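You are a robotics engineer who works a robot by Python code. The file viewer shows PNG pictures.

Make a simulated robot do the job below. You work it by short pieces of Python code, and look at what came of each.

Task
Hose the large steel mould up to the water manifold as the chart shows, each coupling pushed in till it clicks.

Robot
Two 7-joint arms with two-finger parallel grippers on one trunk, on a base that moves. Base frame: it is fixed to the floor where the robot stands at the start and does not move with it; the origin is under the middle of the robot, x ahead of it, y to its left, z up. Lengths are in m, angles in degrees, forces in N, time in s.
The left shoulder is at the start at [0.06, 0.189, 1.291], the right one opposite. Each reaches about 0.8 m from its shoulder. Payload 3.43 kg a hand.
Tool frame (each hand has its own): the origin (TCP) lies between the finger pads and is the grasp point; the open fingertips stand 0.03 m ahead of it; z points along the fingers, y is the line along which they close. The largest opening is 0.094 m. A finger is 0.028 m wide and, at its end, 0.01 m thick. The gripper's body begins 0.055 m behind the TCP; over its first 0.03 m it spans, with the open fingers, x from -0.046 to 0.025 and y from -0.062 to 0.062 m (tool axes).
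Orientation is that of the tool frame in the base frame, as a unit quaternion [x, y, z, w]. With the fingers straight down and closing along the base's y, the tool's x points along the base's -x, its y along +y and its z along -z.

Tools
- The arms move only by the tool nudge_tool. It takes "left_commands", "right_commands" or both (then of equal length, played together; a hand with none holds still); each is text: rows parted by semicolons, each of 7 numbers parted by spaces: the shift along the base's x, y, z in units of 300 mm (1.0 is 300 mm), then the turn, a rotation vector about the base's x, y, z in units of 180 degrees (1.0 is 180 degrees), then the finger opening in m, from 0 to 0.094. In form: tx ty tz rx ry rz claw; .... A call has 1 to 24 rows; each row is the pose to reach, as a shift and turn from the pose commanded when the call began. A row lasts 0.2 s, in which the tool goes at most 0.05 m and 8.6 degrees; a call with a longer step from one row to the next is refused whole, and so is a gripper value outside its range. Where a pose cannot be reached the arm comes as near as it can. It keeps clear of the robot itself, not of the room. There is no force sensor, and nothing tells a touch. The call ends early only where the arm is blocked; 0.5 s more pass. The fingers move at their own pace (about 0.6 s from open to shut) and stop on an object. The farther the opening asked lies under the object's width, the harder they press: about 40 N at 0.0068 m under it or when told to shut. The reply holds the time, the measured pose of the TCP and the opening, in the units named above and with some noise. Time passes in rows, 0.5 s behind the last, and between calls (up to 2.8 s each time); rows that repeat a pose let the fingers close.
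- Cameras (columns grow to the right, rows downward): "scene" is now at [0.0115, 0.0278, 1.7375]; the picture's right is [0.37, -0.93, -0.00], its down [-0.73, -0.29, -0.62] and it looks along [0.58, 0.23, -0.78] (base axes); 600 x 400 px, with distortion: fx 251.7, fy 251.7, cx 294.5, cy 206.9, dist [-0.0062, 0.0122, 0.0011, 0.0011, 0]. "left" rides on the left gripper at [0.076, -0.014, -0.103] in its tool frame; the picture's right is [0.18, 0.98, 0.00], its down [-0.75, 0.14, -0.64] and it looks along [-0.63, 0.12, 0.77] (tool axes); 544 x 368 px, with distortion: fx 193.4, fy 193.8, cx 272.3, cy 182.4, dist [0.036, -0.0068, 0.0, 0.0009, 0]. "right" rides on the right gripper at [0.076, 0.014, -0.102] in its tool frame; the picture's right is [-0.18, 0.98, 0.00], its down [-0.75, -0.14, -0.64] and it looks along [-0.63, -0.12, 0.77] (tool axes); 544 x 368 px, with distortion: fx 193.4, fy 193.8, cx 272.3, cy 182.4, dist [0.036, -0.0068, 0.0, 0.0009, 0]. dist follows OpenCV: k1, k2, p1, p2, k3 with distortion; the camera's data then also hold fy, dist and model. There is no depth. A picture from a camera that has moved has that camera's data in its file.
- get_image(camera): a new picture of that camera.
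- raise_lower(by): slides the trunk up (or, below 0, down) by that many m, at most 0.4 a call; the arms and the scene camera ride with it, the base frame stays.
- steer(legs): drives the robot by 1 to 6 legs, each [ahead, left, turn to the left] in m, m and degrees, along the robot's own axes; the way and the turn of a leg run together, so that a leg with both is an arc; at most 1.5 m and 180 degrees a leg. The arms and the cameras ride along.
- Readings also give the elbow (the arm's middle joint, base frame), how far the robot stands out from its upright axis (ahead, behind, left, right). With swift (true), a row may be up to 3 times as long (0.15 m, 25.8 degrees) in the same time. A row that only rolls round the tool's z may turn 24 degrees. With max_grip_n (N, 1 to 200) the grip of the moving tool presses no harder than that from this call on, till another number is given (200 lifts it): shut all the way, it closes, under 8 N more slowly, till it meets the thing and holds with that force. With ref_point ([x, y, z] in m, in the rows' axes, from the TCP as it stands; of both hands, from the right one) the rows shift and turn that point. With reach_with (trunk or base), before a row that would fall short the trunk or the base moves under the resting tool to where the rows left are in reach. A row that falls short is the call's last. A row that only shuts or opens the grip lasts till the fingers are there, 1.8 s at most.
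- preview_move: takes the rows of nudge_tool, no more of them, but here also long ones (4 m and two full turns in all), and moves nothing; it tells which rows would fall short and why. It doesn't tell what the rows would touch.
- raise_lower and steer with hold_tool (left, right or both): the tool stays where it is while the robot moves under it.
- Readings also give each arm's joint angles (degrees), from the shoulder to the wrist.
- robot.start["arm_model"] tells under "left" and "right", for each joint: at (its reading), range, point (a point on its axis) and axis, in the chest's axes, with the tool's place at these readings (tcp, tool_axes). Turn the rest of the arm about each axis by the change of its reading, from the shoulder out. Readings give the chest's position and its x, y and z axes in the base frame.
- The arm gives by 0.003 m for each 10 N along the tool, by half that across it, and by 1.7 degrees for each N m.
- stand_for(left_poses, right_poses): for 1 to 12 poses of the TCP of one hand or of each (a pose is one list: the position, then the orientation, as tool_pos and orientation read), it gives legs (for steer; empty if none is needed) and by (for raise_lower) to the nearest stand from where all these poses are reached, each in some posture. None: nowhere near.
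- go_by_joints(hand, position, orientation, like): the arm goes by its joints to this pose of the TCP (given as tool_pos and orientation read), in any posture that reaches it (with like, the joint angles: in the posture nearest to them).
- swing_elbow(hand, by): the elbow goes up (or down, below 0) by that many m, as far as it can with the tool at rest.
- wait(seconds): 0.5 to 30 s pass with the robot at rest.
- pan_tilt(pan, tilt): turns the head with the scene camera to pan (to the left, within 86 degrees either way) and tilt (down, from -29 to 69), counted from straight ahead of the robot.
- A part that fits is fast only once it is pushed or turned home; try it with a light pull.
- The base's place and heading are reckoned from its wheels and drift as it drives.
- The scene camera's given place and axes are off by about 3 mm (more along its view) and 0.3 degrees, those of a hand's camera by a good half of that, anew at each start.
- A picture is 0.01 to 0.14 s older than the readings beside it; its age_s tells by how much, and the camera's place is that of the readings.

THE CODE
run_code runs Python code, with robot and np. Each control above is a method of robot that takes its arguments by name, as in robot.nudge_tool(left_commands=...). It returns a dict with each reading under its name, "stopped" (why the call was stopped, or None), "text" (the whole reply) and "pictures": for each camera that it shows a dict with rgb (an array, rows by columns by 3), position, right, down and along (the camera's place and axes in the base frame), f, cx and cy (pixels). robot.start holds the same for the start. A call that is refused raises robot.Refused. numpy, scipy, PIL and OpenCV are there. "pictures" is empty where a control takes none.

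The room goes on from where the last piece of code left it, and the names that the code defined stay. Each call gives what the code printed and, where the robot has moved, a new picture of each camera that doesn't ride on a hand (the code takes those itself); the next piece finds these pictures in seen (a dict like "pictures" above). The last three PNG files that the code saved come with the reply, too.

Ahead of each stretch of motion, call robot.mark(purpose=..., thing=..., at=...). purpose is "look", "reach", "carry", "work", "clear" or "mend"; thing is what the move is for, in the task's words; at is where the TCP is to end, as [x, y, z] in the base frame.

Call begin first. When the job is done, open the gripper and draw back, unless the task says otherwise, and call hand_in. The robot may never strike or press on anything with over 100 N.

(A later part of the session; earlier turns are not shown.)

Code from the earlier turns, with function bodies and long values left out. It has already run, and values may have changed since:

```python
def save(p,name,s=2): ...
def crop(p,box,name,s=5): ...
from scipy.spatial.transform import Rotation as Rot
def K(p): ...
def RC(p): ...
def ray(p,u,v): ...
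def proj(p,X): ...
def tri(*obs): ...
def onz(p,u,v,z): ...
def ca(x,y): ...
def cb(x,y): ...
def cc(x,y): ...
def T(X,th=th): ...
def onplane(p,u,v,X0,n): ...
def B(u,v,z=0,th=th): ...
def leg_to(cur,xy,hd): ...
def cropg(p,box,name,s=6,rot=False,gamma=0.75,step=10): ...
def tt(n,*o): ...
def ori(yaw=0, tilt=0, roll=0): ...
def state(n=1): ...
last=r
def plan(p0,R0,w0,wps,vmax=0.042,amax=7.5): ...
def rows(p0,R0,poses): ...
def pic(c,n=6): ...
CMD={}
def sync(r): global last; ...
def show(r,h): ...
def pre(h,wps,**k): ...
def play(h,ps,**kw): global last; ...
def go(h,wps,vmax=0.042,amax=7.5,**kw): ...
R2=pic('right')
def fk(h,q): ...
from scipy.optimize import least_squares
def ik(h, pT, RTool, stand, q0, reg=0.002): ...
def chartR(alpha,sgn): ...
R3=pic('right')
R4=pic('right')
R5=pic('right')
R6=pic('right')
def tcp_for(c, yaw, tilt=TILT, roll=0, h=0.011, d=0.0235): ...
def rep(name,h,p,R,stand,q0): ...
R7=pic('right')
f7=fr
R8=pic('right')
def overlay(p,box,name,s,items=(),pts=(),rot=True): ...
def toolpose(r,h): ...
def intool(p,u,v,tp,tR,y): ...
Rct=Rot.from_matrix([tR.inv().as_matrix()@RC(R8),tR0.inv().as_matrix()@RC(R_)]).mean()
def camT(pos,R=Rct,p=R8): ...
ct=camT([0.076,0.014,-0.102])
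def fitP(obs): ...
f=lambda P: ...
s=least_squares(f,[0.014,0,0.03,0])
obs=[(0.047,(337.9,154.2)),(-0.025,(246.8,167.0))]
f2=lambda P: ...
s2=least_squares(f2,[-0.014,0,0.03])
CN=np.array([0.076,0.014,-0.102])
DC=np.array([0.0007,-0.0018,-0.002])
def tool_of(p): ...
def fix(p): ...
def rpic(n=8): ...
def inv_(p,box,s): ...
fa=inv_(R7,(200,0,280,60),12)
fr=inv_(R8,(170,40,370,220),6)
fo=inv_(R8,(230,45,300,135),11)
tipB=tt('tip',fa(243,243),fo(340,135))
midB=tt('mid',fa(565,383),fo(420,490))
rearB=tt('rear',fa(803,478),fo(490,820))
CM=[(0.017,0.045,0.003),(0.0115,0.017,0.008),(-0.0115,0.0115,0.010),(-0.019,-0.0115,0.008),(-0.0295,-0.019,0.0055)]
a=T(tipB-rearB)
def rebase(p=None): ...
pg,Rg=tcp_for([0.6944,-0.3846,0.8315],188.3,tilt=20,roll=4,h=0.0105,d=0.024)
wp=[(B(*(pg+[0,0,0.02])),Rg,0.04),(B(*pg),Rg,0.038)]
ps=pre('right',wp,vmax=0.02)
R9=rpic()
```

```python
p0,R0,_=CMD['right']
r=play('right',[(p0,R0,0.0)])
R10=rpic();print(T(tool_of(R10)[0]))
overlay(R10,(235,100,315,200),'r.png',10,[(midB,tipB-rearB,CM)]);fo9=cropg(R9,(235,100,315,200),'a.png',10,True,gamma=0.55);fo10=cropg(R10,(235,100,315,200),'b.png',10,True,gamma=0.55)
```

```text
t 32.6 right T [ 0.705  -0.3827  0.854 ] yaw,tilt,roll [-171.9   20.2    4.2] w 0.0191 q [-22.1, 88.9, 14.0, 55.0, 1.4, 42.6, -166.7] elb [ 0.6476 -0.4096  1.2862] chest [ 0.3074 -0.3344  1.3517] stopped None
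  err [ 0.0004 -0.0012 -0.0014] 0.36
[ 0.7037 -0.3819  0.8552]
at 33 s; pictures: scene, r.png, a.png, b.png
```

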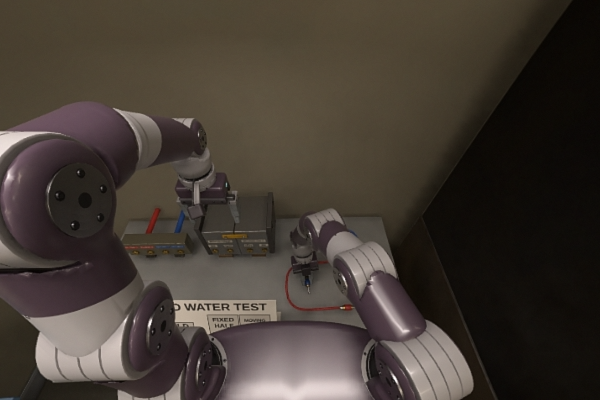

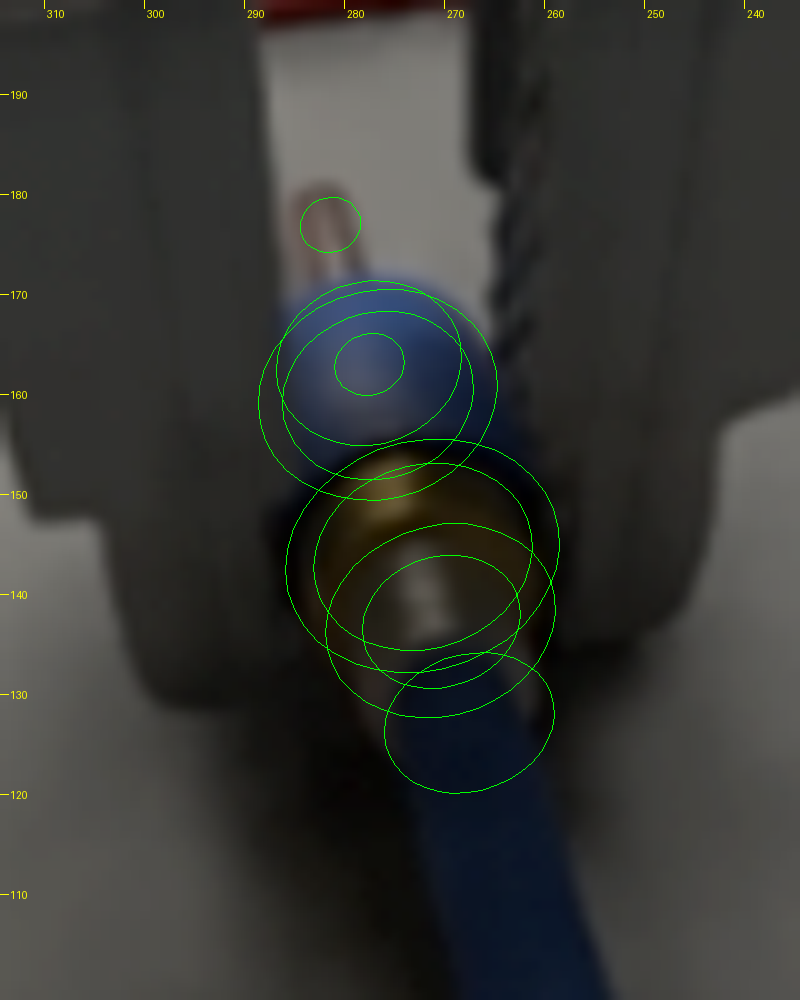

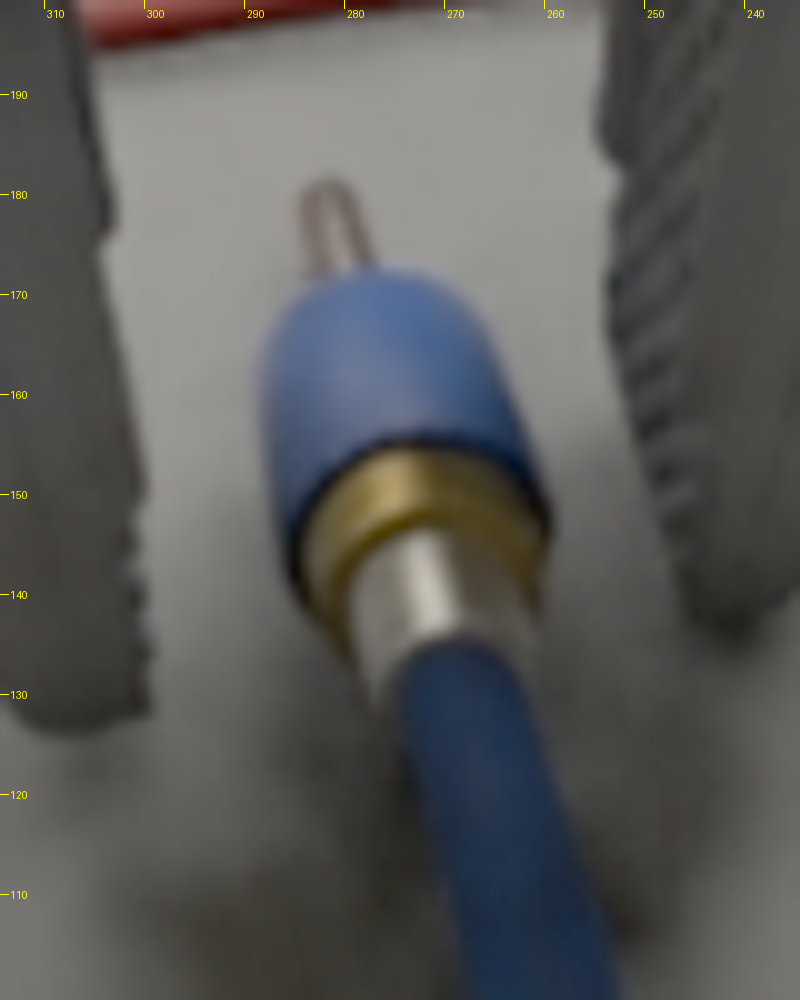

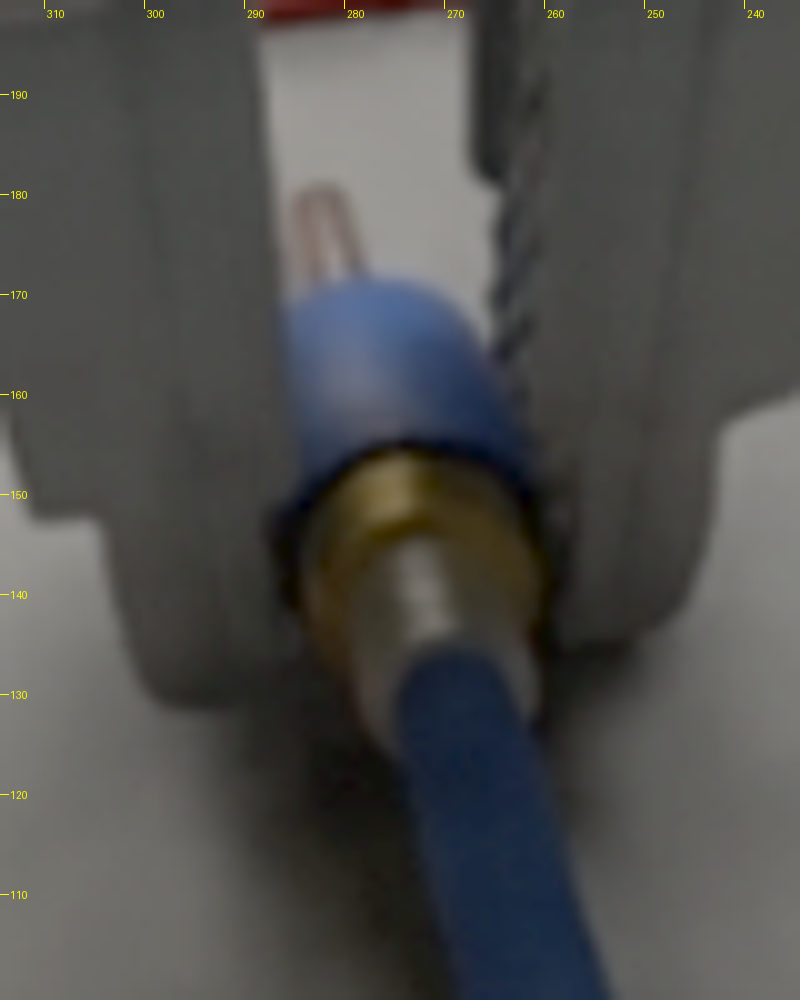

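```python
robot.mark(purpose='carry',thing='blue hose coupling to manifold RETURN 2',at=B(0.73,0.127,0.91).tolist())
pT=T(CMD['right'][0])
wp=[(B(pT[0],pT[1],0.91),ori(185,16,3),0),(B(0.695,-0.365,1.0),ori(150,3,0),0),(B(0.68,-0.32,1.04),ori(100,0,0),0)]
ps=pre('right',wp)
r=play('right',ps)
Sx=pic('scene',2);Lx=pic('left',2);Rx=rpic(3)
cropg(Sx,(200,170,450,340),'s.png',5,step=20);cropg(Lx,(0,0,340,200),'l.png',4,True,step=20);cropg(Rx,(235,100,315,200),'b.png',8,True,gamma=0.55)
```

```text
14 every row is in reach
t 35.9 right T [ 0.6817 -0.3196  1.0401] yaw,tilt,roll [99.8  0.3  0.2] w 0.0189 q [-32.8, 43.3, 24.0, 96.9, 0.6, 15.7, -67.9] elb [ 0.5886 -0.3807  1.4948] chest [ 0.307  -0.3341  1.3517] stopped None
  err [0.0017 0.0004 0.0001] 0.38
at 36 s; pictures: scene, s.png, l.png, b.png
```

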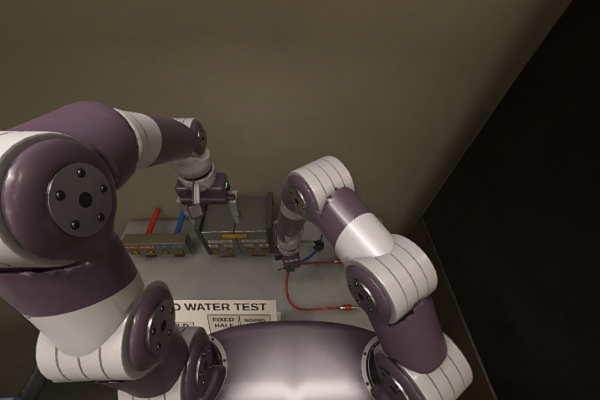

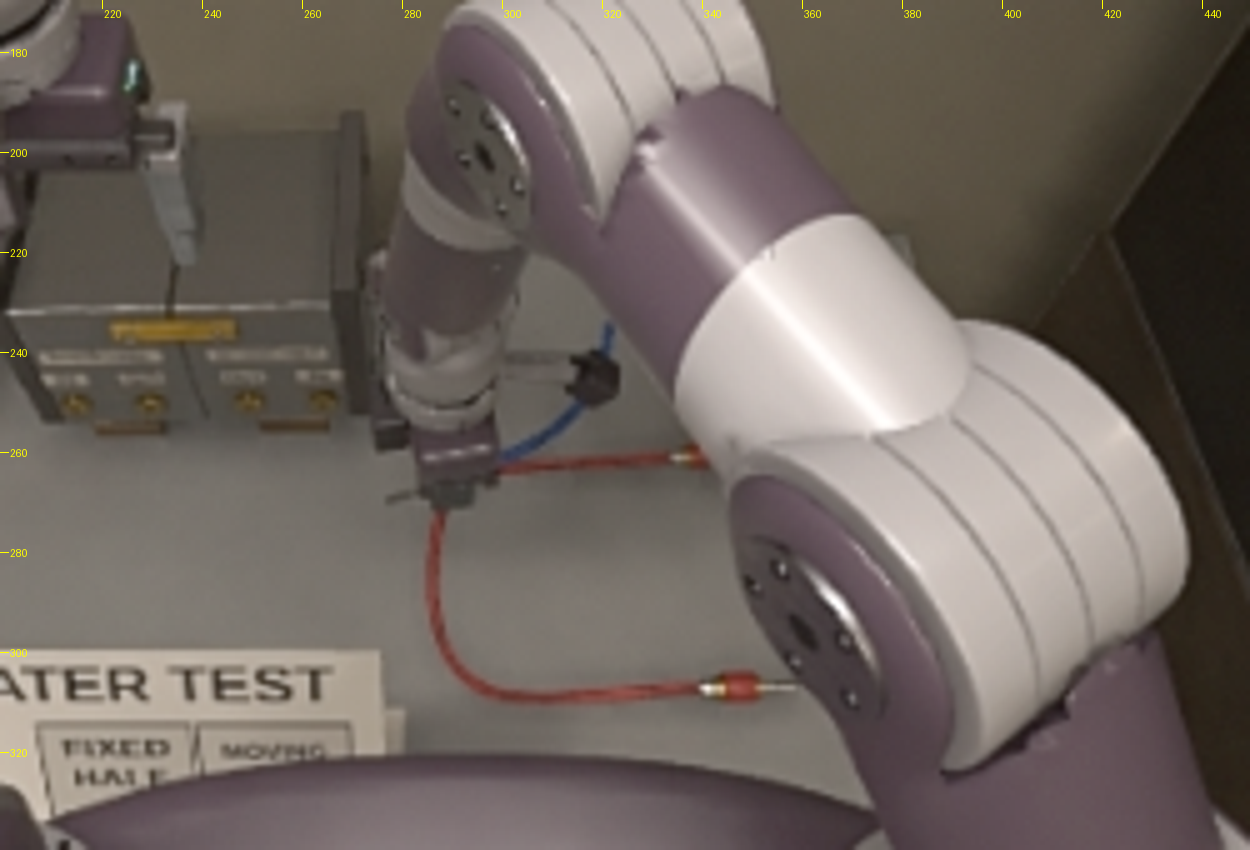

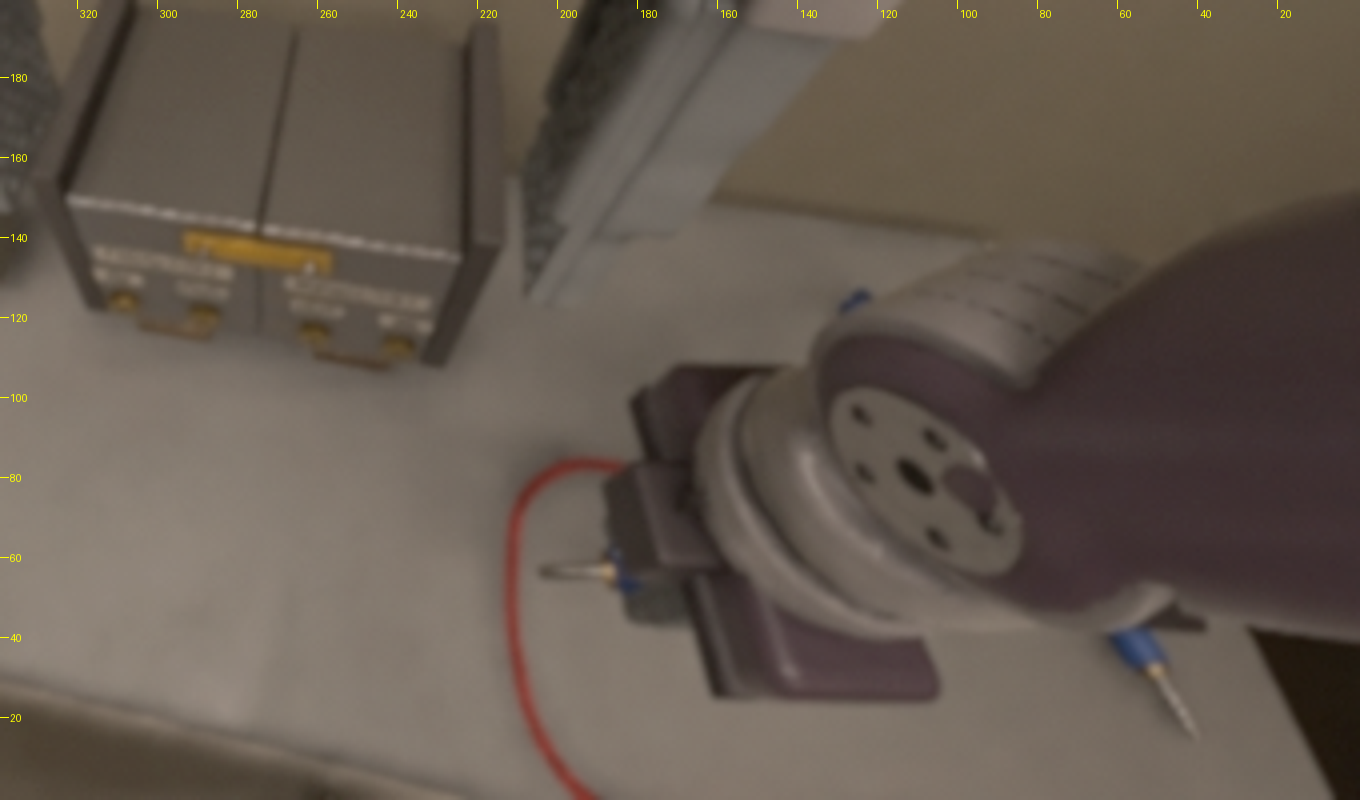

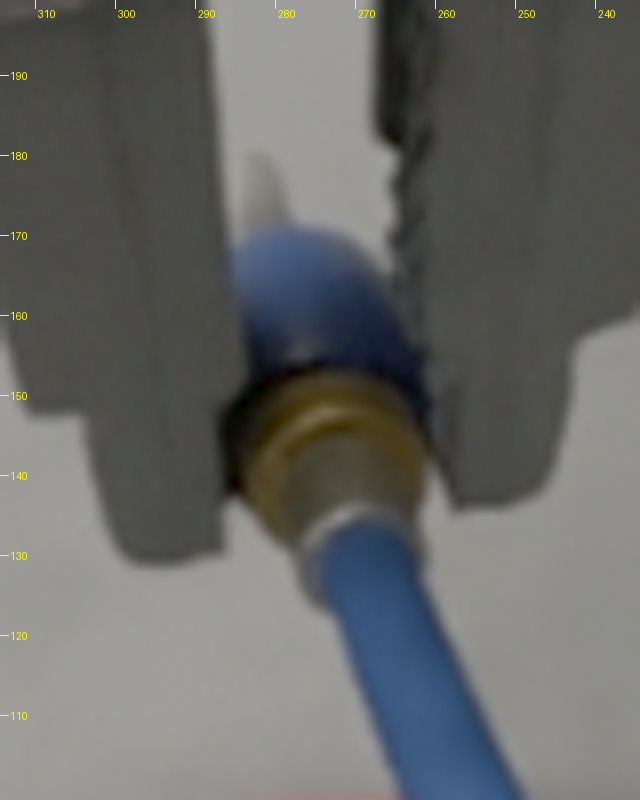

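```python
r=robot.steer(legs=[[0,0.36,0]]);sync(r);rebase();show(r,'right');print(r['robot x, y, heading'])
S11=pic('scene');L11=pic('left');R11=rpic()
fs=cropg(S11,(200,170,520,360),'s.png',5,step=20);fl=cropg(L11,(0,0,400,200),'l.png',4,True,step=20);fr=cropg(R11,(0,0,544,260),'r.png',3,True,step=20)
```

```text
t 38.1 right T [0.6841 0.0481 1.0384] yaw,tilt,roll [99.8 -0.1  0.1] w 0.0189 q [-32.5, 43.2, 24.1, 97.1, 0.9, 15.5, -68.5] elb [ 0.5944 -0.0142  1.4947] chest [0.3075 0.0383 1.3514] stopped None
[0.2735, 0.1413, 21.6]
at 39 s; pictures: scene, s.png, l.png, r.png
```

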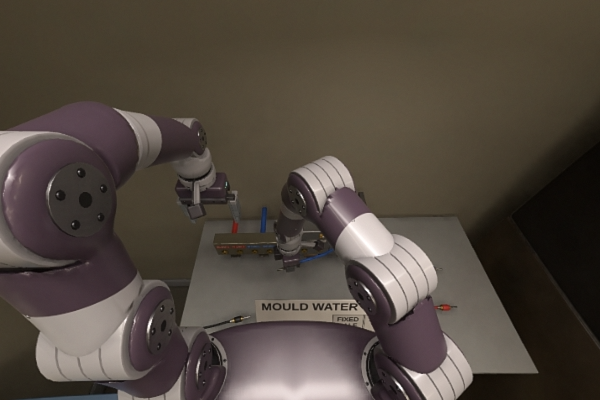

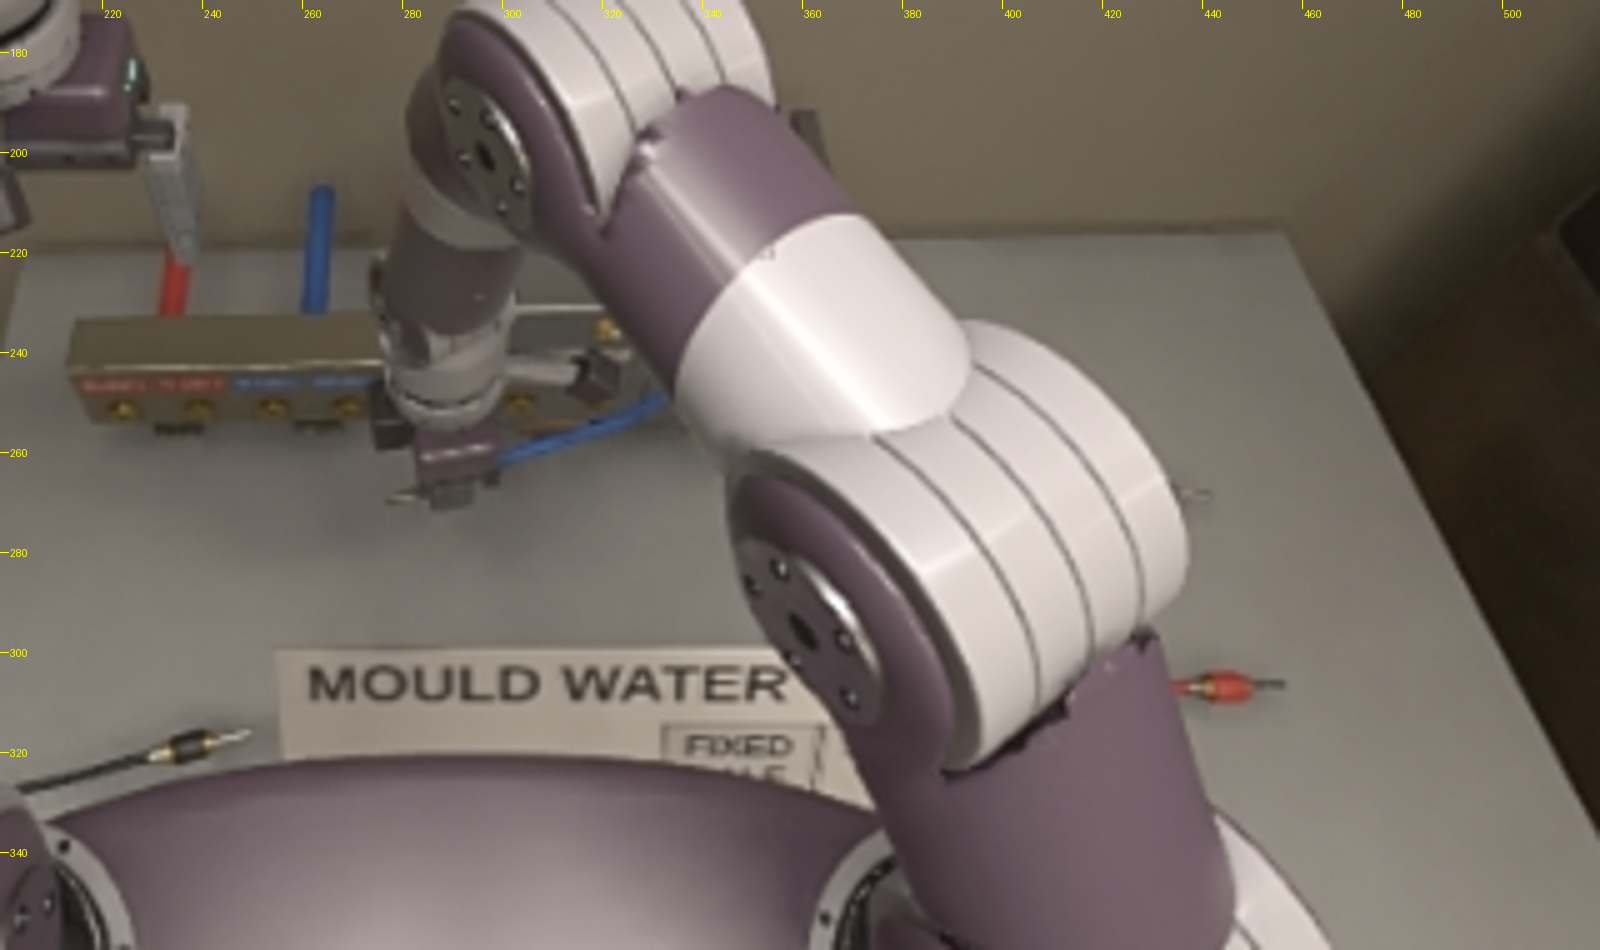

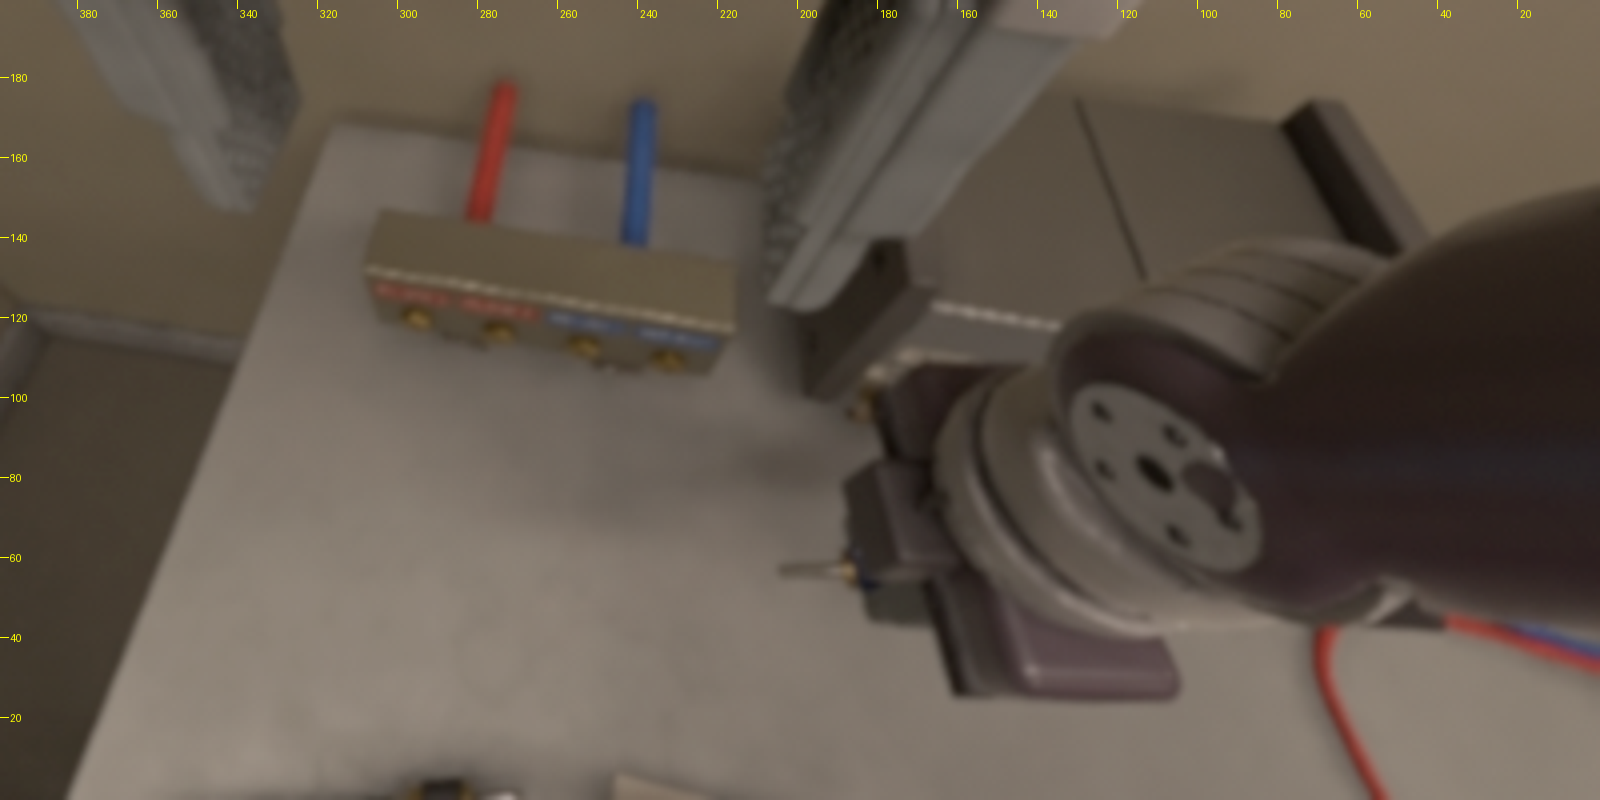

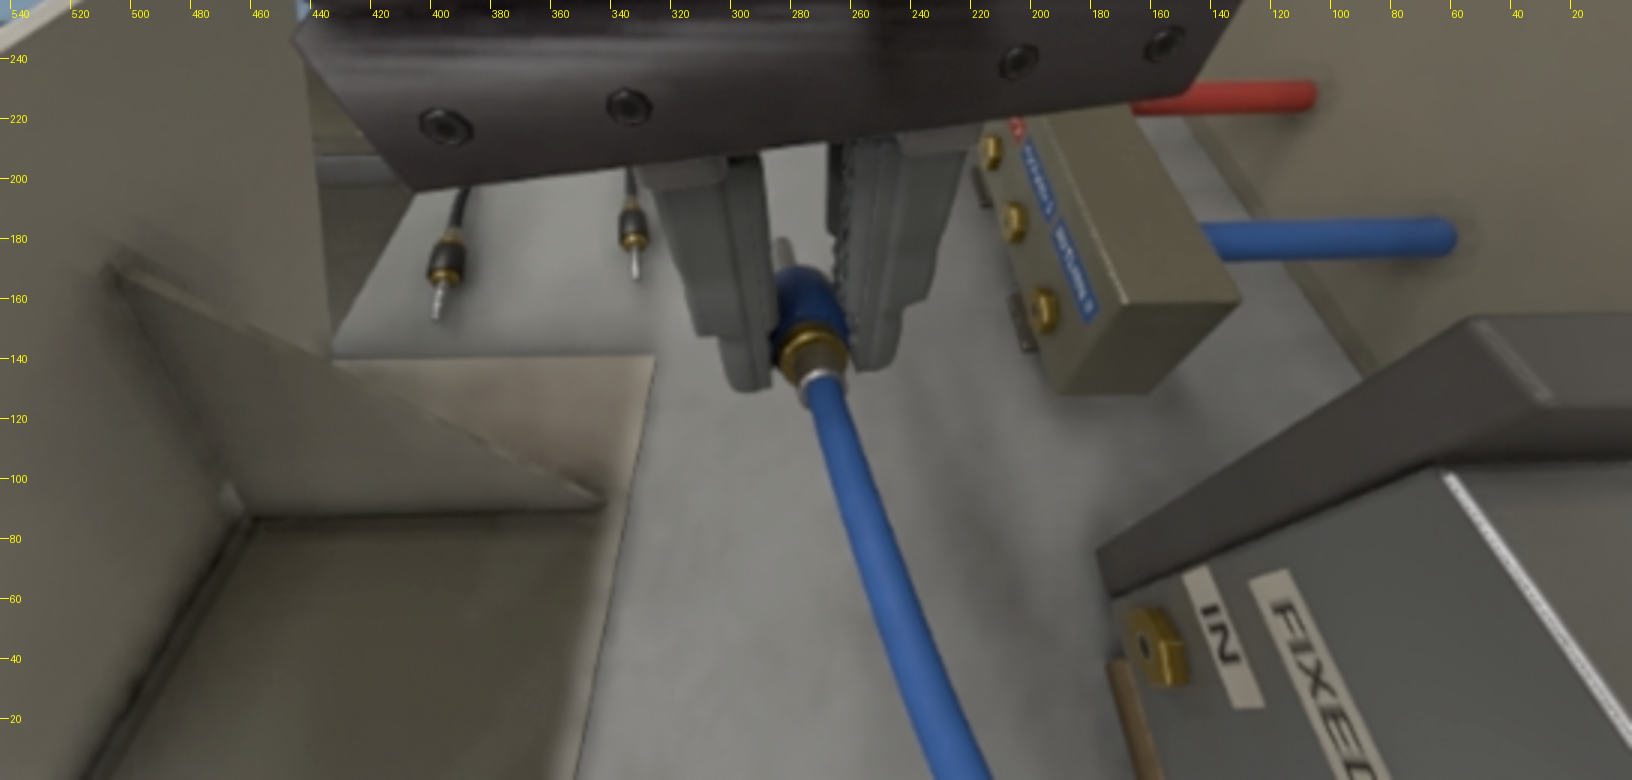

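```python
f11=cropg(R11,(140,20,230,220),'a.png',6,True)
tp,tR=tool_of(R10)
print('tip/mid in tool',tR.inv().apply(tipB-tp),tR.inv().apply(midB-tp))
print('ret2',T(onz(*fr(1038,310),0.885)),'ret1',T(onz(*fr(1008,222),0.885)),'fixin',T(onz(*fr(1144,647),0.885)))
tt('ret2',fr(1038,310),fs(347,410),fl(668,364))
tp,tR=tool_of(R11);X=tt('tip',fr(783,243),fl(780,571),fs(388,499));print(tR.inv().apply(X-tp))
pp,Rp=tcp_for([0.806-0.045-0.035,0.127,0.885+0.004],0,tilt=25)
wp=[(B(0.695,0.085,1.01),ori(50,3,0),0),(B(0.705,0.12,0.96),ori(12,16,0),0),(B(*pp),Rp,0)]
ps=pre('right',wp)
q=np.array(last['right_joint angles']);st=np.r_[T(last['chest position']),-0.4]
for p_,R__,w in ps:
    q,ep,er,pts=ik('right',T(p_),R__,st,q,reg=0.004);print(np.round(q).astype(int),round(ep,4),round(er,2),pts[3].round(2),pts[5].round(2))
```

```text
tip/mid in tool [-0.0413 -0.0007  0.044 ] [-0.0006 -0.0006  0.026 ]
ret2 [0.8033 0.1333 0.885 ] ret1 [0.8016 0.1939 0.885 ] fixin [ 0.8034 -0.0077  0.885 ]
ret2 [0.8044 0.132  0.8881] [0.0023 0.0007 0.0019]
tip [0.6782 0.0896 0.9981] [0.0024 0.0015 0.0015]
[-0.0412 -0.0023  0.0425]
15 every row is in reach
[-32  43  24  97   2  15 -66] 0.0 0.0 [ 0.59 -0.01  1.5 ] [0.68 0.05 1.24]
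[-33  44  24  96   3  15 -59] 0.0 0.0 [ 0.59 -0.01  1.49] [0.69 0.05 1.24]
[-33  45  24  95   4  15 -52] 0.0 0.0 [ 0.6  -0.    1.49] [0.69 0.05 1.24]
[-34  47  23  94   4  15 -44] 0.0 0.0 [0.6  0.   1.48] [0.69 0.06 1.23]
[-34  48  23  93   4  14 -36] 0.0 0.0 [0.6  0.   1.48] [0.69 0.06 1.23]
[-35  49  22  92   4  14 -28] 0.0 0.0 [0.6  0.01 1.47] [0.69 0.07 1.22]
[-36  51  22  91   3  14 -19] 0.0 0.0 [0.6  0.01 1.47] [0.69 0.08 1.22]
[-36  52  23  90   1  10  -9] 0.0 0.0 [0.6  0.02 1.46] [0.68 0.08 1.21]
[-38  51  26  88  -8   7   8] 0.0 0.0 [0.59 0.02 1.45] [0.68 0.08 1.2 ]
[-39  46  39  78 -20   7  28] 0.0 0.0 [0.58 0.02 1.44] [0.67 0.09 1.19]
[-40  42  52  66 -29   9  46] 0.0 0.0 [0.57 0.02 1.42] [0.66 0.1  1.18]
[-42  41  63  54 -36  11  61] 0.0 0.0 [0.55 0.01 1.4 ] [0.65 0.1  1.17]
[-44  41  74  39 -44  15  76] 0.0 0.0 [0.53 0.01 1.37] [0.64 0.11 1.15]
[-46  47  80  23 -53  19  92] 0.0 0.0 [0.52 0.01 1.34] [0.63 0.12 1.12]
[-47  52  81  16 -56  22  98] 0.0 0.0 [0.51 0.01 1.31] [0.63 0.13 1.1 ]
at 39 s; pictures: scene, a.png
```

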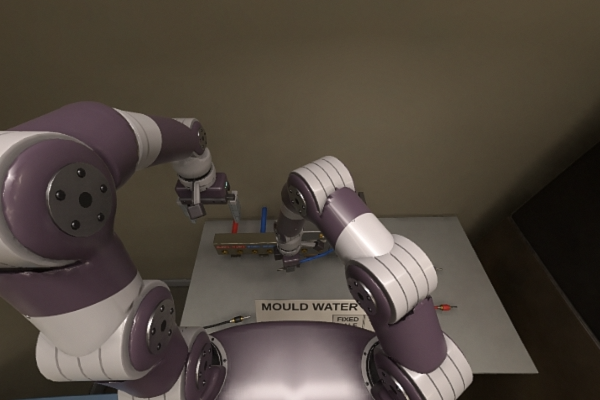

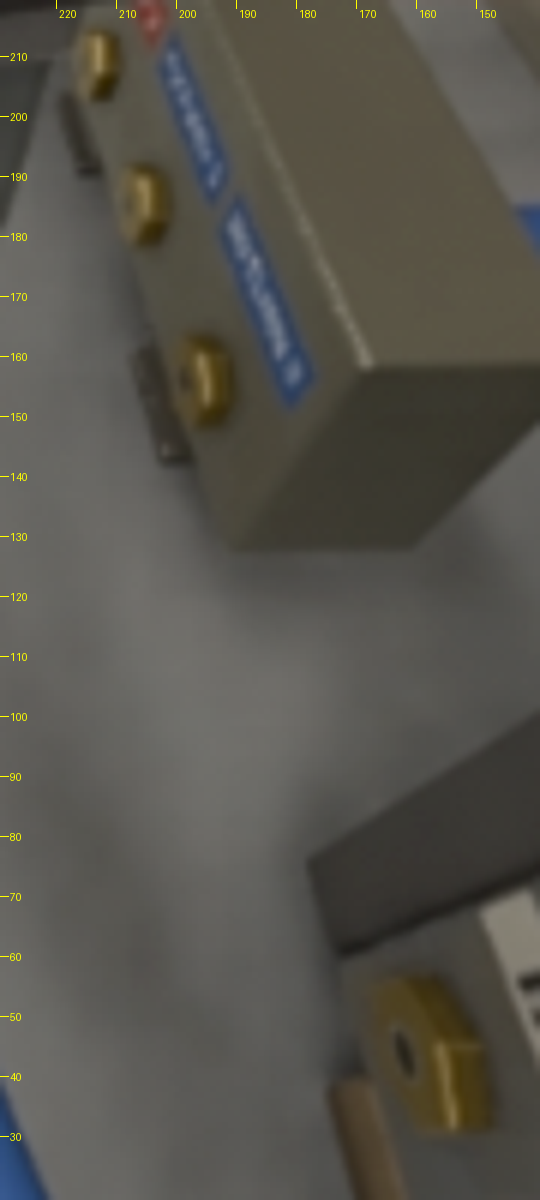

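```python
TIPT=np.array([-0.0415,-0.0005,0.043])
def at_tip(tipT,R,tt_=None):
    return B(*tipT)-R.apply(TIPT if tt_ is None else tt_)
Rp=ori(0,23,0);pp=at_tip([0.804-0.025,0.133,0.886],Rp)
wp=[(B(0.70,0.09,1.01),ori(50,3,0),0),(B(0.713,0.125,0.955),ori(12,15,0),0),(pp,Rp,0)]
ps=pre('right',wp)
r=play('right',ps)
S12=pic('scene');L12=pic('left');R12=rpic()
fr=cropg(R12,(0,0,544,260),'r.png',3,True,step=20);f12=cropg(R12,(245,110,315,215),'b.png',10,True,gamma=0.6);fl=cropg(L12,(0,0,400,200),'l.png',4,True,step=20)
```

```text
15 every row is in reach
t 42.2 right T [0.724  0.1332 0.9091] yaw,tilt,roll [ 0.5 23.  -0.3] w 0.0189 q [-46.7, 56.7, 67.4, 27.9, -55.5, 20.3, 97.4] elb [0.5357 0.0204 1.3214] chest [0.308  0.0314 1.3512] stopped None
  err [ 0.     -0.0003 -0.0003] 0.63
at 42 s; pictures: scene, r.png, b.png, l.png
```

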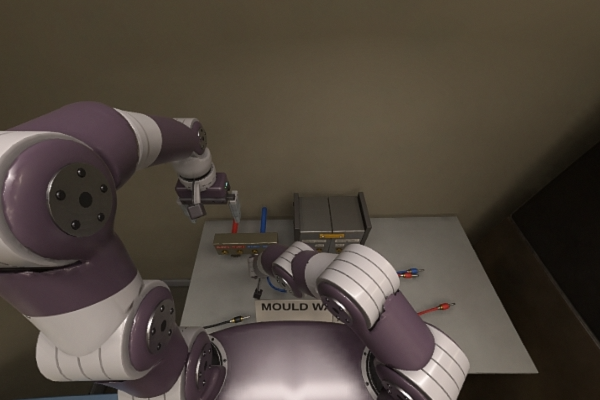

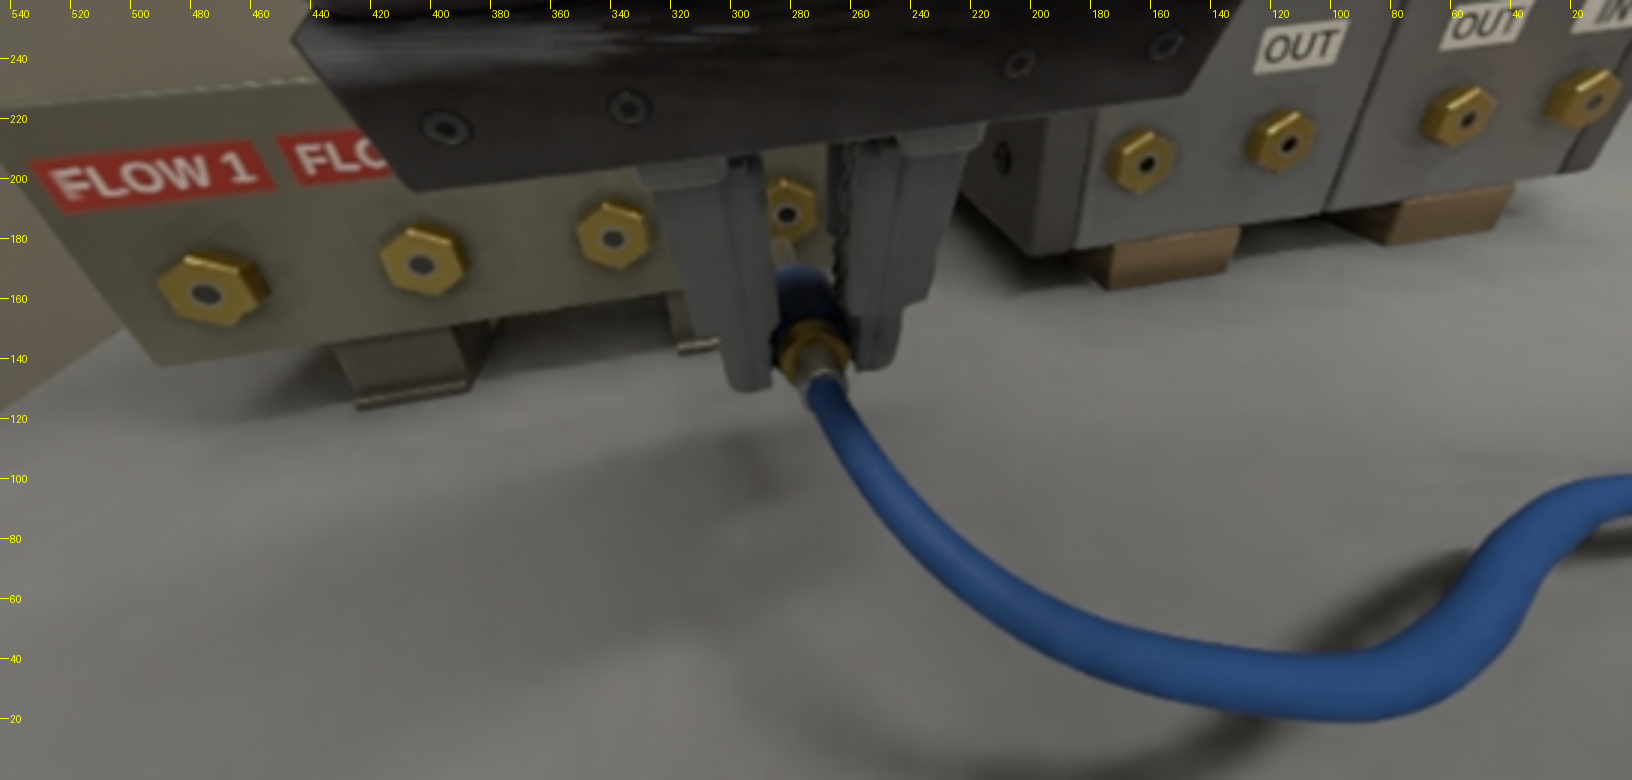

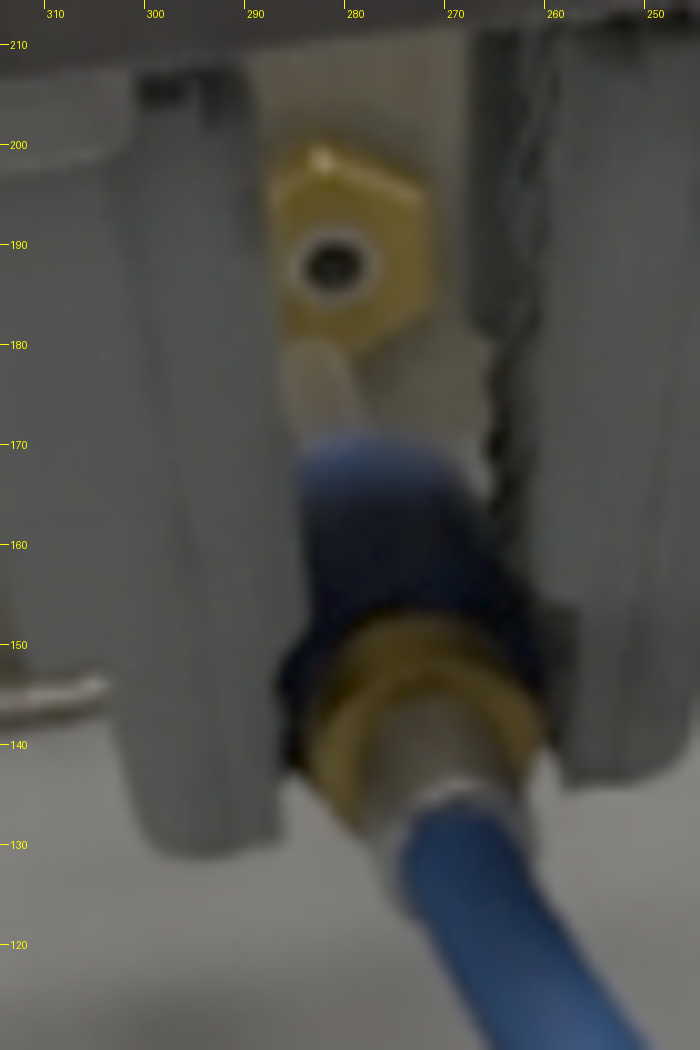

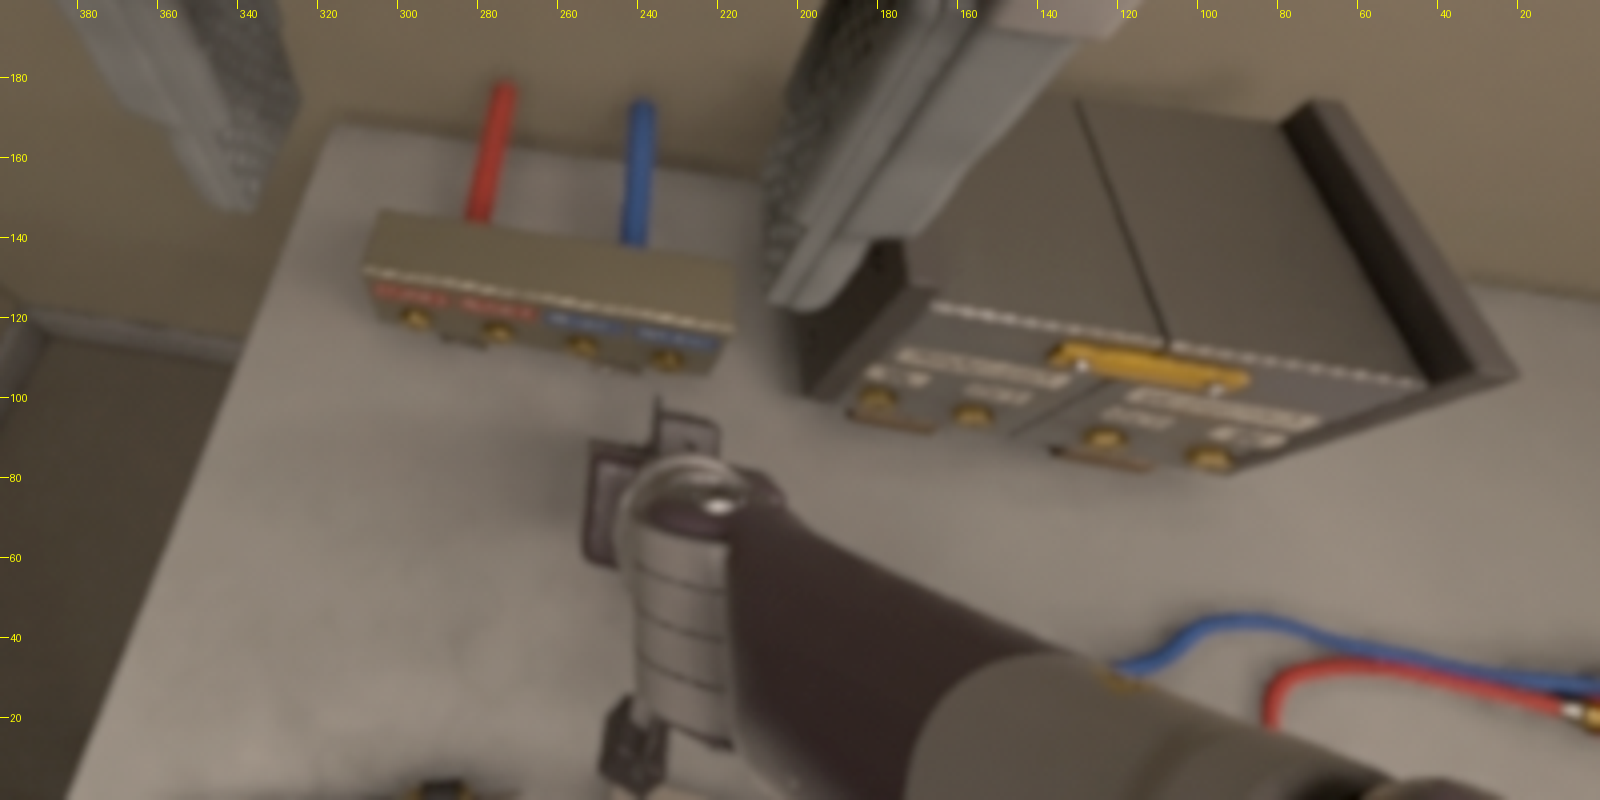

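```python
def hole(p,u,v,rad=3.2):
    g=p['rgb'].astype(float).sum(2)
    for it in range(4):
        y,x=np.mgrid[int(v)-7:int(v)+9,max(0,int(u)-7):min(544,int(u)+9)];m=np.hypot(x-u,y-v)<rad+1
        G=g[y,x];hi=np.percentile(G[m],75);w=np.clip(hi-G,0,None)*m
        u,v=(w*x).sum()/w.sum(),(w*y).sum()/w.sum()
    return u,v
names=['F1','F2','R1','R2','FI','FO','MO','MI']
H12={n:hole(*fr(*q),rad=rd) for n,q,rd in zip(names,[(206,293),(421,264),(613,238),(787,214),(1147,164),(1289,144),(1468,119),(1594,102)],[4.5,4,3.6,3.2,2.8,2.6,2.4,2.2])}
print({k:np.round(v,2) for k,v in H12.items()})
hFI=hole(*f11(404,1053),rad=2.5);print(hFI,f11(404,1053)[1:])
tt('FI',(R11,*hFI),(R12,*H12['FI']));tt('R2',f11(186,380),(R12,*H12['R2']));tt('R1',f11(127,204),(R12,*H12['R1']))
for z in(0.884,0.886,0.888):
    Q=np.array([T(onz(R12,*H12[n],z)) for n in names]);print(z,Q[:,0],Q[:,1],np.diff(Q[:,1]))
tp,tR=tool_of(R12);print(T(tp))
a0=np.array([-np.cos(np.radians(23)),0,np.sin(np.radians(23))])
overlay(R12,(255,115,300,200),'b.png',13,[(tp+tR.apply(TIPT-a0*0.045),tR.apply(a0),CM)])
```

```text
{'F1': array([474.68, 161.33]), 'F2': array([402.89, 171.07]), 'R1': array([338.95, 179.77]), 'R2': array([281.07, 187.75]), 'FI': array([161.06, 204.51]), 'FO': array([113.63, 211.32]), 'MO': array([ 54.05, 219.45]), 'MI': array([ 11.89, 225.35])}
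(np.float64(161.97407407407408), np.float64(43.77777777777778)) (162.08333333333334, 43.91666666666667)
FI [ 0.8017 -0.0084  0.8873] [0.0008 0.0008]
R2 [0.8009 0.1324 0.886 ] [0.0004 0.0004]
R1 [0.7995 0.1931 0.886 ] [0.0001 0.0001]
0.884 [0.8015 0.8024 0.8034 0.8046 0.8075 0.8091 0.81   0.8112] [ 0.3184  0.2562  0.194   0.1318 -0.0141 -0.0776 -0.1607 -0.2239] [-0.0622 -0.0622 -0.0622 -0.1458 -0.0635 -0.0831 -0.0632]
0.886 [0.7974 0.7983 0.7993 0.8004 0.8032 0.8049 0.8058 0.8069] [ 0.3147  0.2538  0.193   0.1321 -0.0106 -0.0727 -0.1541 -0.2159] [-0.0609 -0.0608 -0.0609 -0.1427 -0.0622 -0.0813 -0.0619]
0.888 [0.7933 0.7942 0.7951 0.7962 0.799  0.8006 0.8015 0.8026] [ 0.311   0.2515  0.192   0.1325 -0.0071 -0.0679 -0.1474 -0.2079] [-0.0595 -0.0595 -0.0595 -0.1395 -0.0608 -0.0795 -0.0605]
[0.7225 0.1359 0.911 ]
at 42 s; pictures: b.png
```

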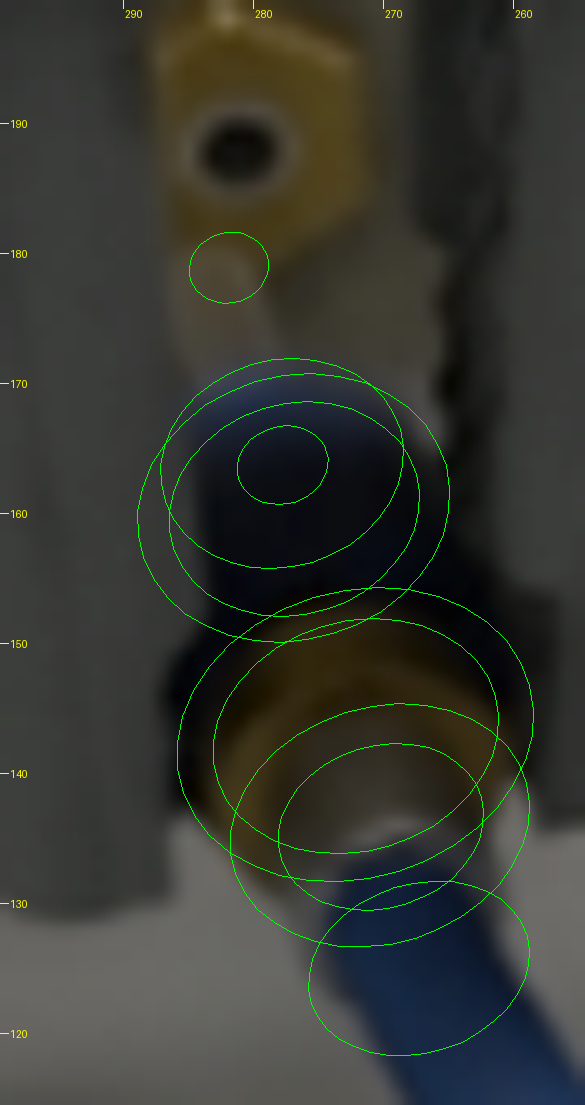

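```python
TIPT=np.array([-0.0413,0.0001,0.0434])
port=np.array([0.8000,0.1322,0.8863]);PY=1.0;ax=np.array([np.cos(np.radians(PY)),np.sin(np.radians(PY)),0])
rebase(R12)
Rp=ori(PY,22,0)
robot.mark(purpose='work',thing='blue hose coupling into manifold RETURN 2',at=at_tip(port+ax*0.028,Rp).tolist())
r=go('right',[(at_tip(port-ax*0.004,Rp),Rp,0)],vmax=0.01)
def check(port,pitch,name='b.png',h=None):
    p=rpic();tp,tR=tool_of(p);tip=tp+tR.apply(TIPT);a0=np.array([-np.cos(np.radians(pitch)),0,np.sin(np.radians(pitch))])
    print('tip-port',T(tip)-port,'axis',T(tR.apply(a0)))
    overlay(p,(255,115,305,205),name,11,[(tip-tR.apply(a0)*0.045,tR.apply(a0),CM[:1])],[B(*port)])
    return p
R13=check(port,22);f13=cropg(R13,(262,160,302,200),'a.png',20,True,gamma=0.55)
```

```text
t 43.1 right T [0.743 0.129 0.909] yaw,tilt,roll [ 0.6 22.   0.1] w 0.0189 q [-43.8, 59.4, 61.3, 30.8, -51.8, 18.9, 91.1] elb [0.5532 0.0185 1.3204] chest [0.3077 0.0313 1.3512] stopped None
  err [ 0.0016 -0.002  -0.0021] 0.44
tip-port [-0.0031  0.     -0.0009] axis [ 0.9999  0.0111 -0.0013]
at 43 s; pictures: scene, b.png, a.png
```

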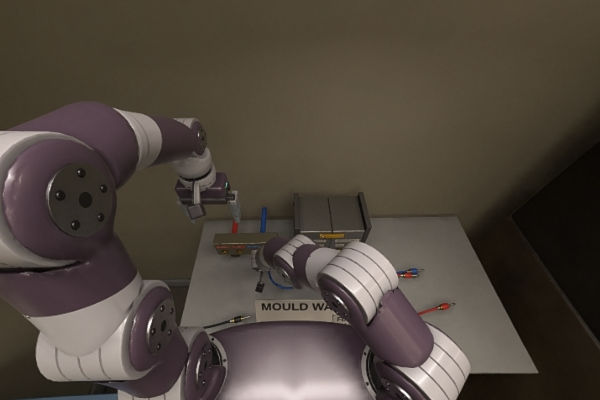

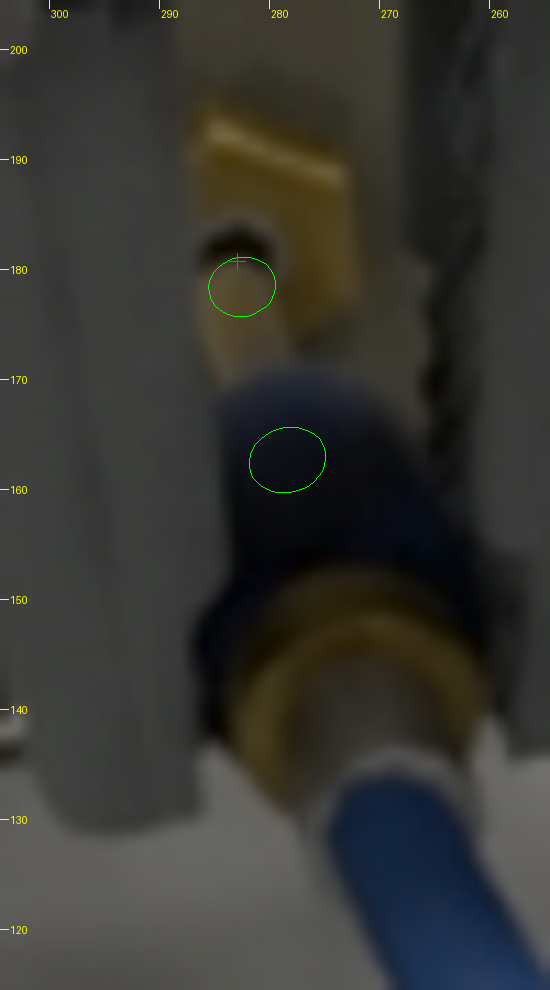

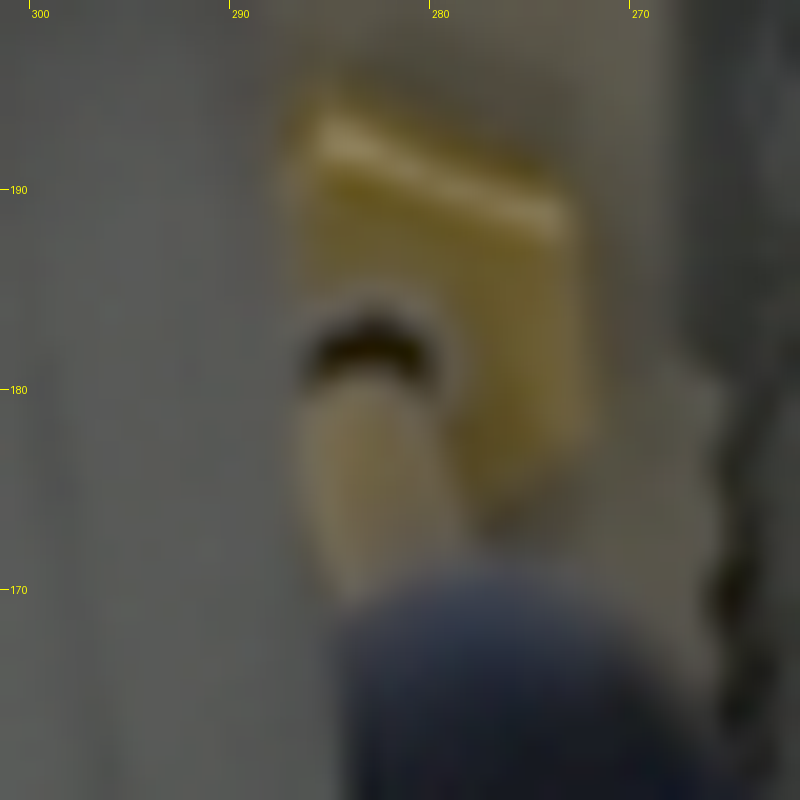

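```python
def shift(dT,vmax=0.004,w=None,hold=0):
    p0,R0,w0=CMD['right'];w=w0 if w is None else w
    ps=plan(p0,R0,w0,[(p0+B(*dT),R0,w)],vmax=vmax);ps+= [ps[-1]]*hold
    return play('right',ps)
rebase(R13)
p0,R0,_=CMD['right']
r=play('right',[(p0+B(0.001,0,0.001),R0,0),(p0+B(0.005,0.0001,0.0011),R0,0),(p0+B(0.010,0.0002,0.0011),R0,0)])
R14=check(port,22);print('lag',T(CMD['right'][0]-tool_of(R14)[0]));f13=cropg(R14,(255,120,305,200),'a.png',12,True,gamma=0.55)
```

```text
t 43.9 right T [0.7542 0.1287 0.9104] yaw,tilt,roll [ 0.5 22.  -0. ] w 0.0193 q [-43.0, 60.9, 58.5, 31.4, -50.4, 19.1, 88.9] elb [0.5569 0.0204 1.3201] chest [0.3078 0.031  1.3512] stopped None
  err [ 0.0018 -0.0029 -0.0009] 0.24
tip-port [ 0.0083 -0.0001 -0.0007] axis [0.9999 0.0107 0.0004]
lag [-0.0013  0.0002  0.001 ]
at 44 s; pictures: scene, b.png, a.png
```

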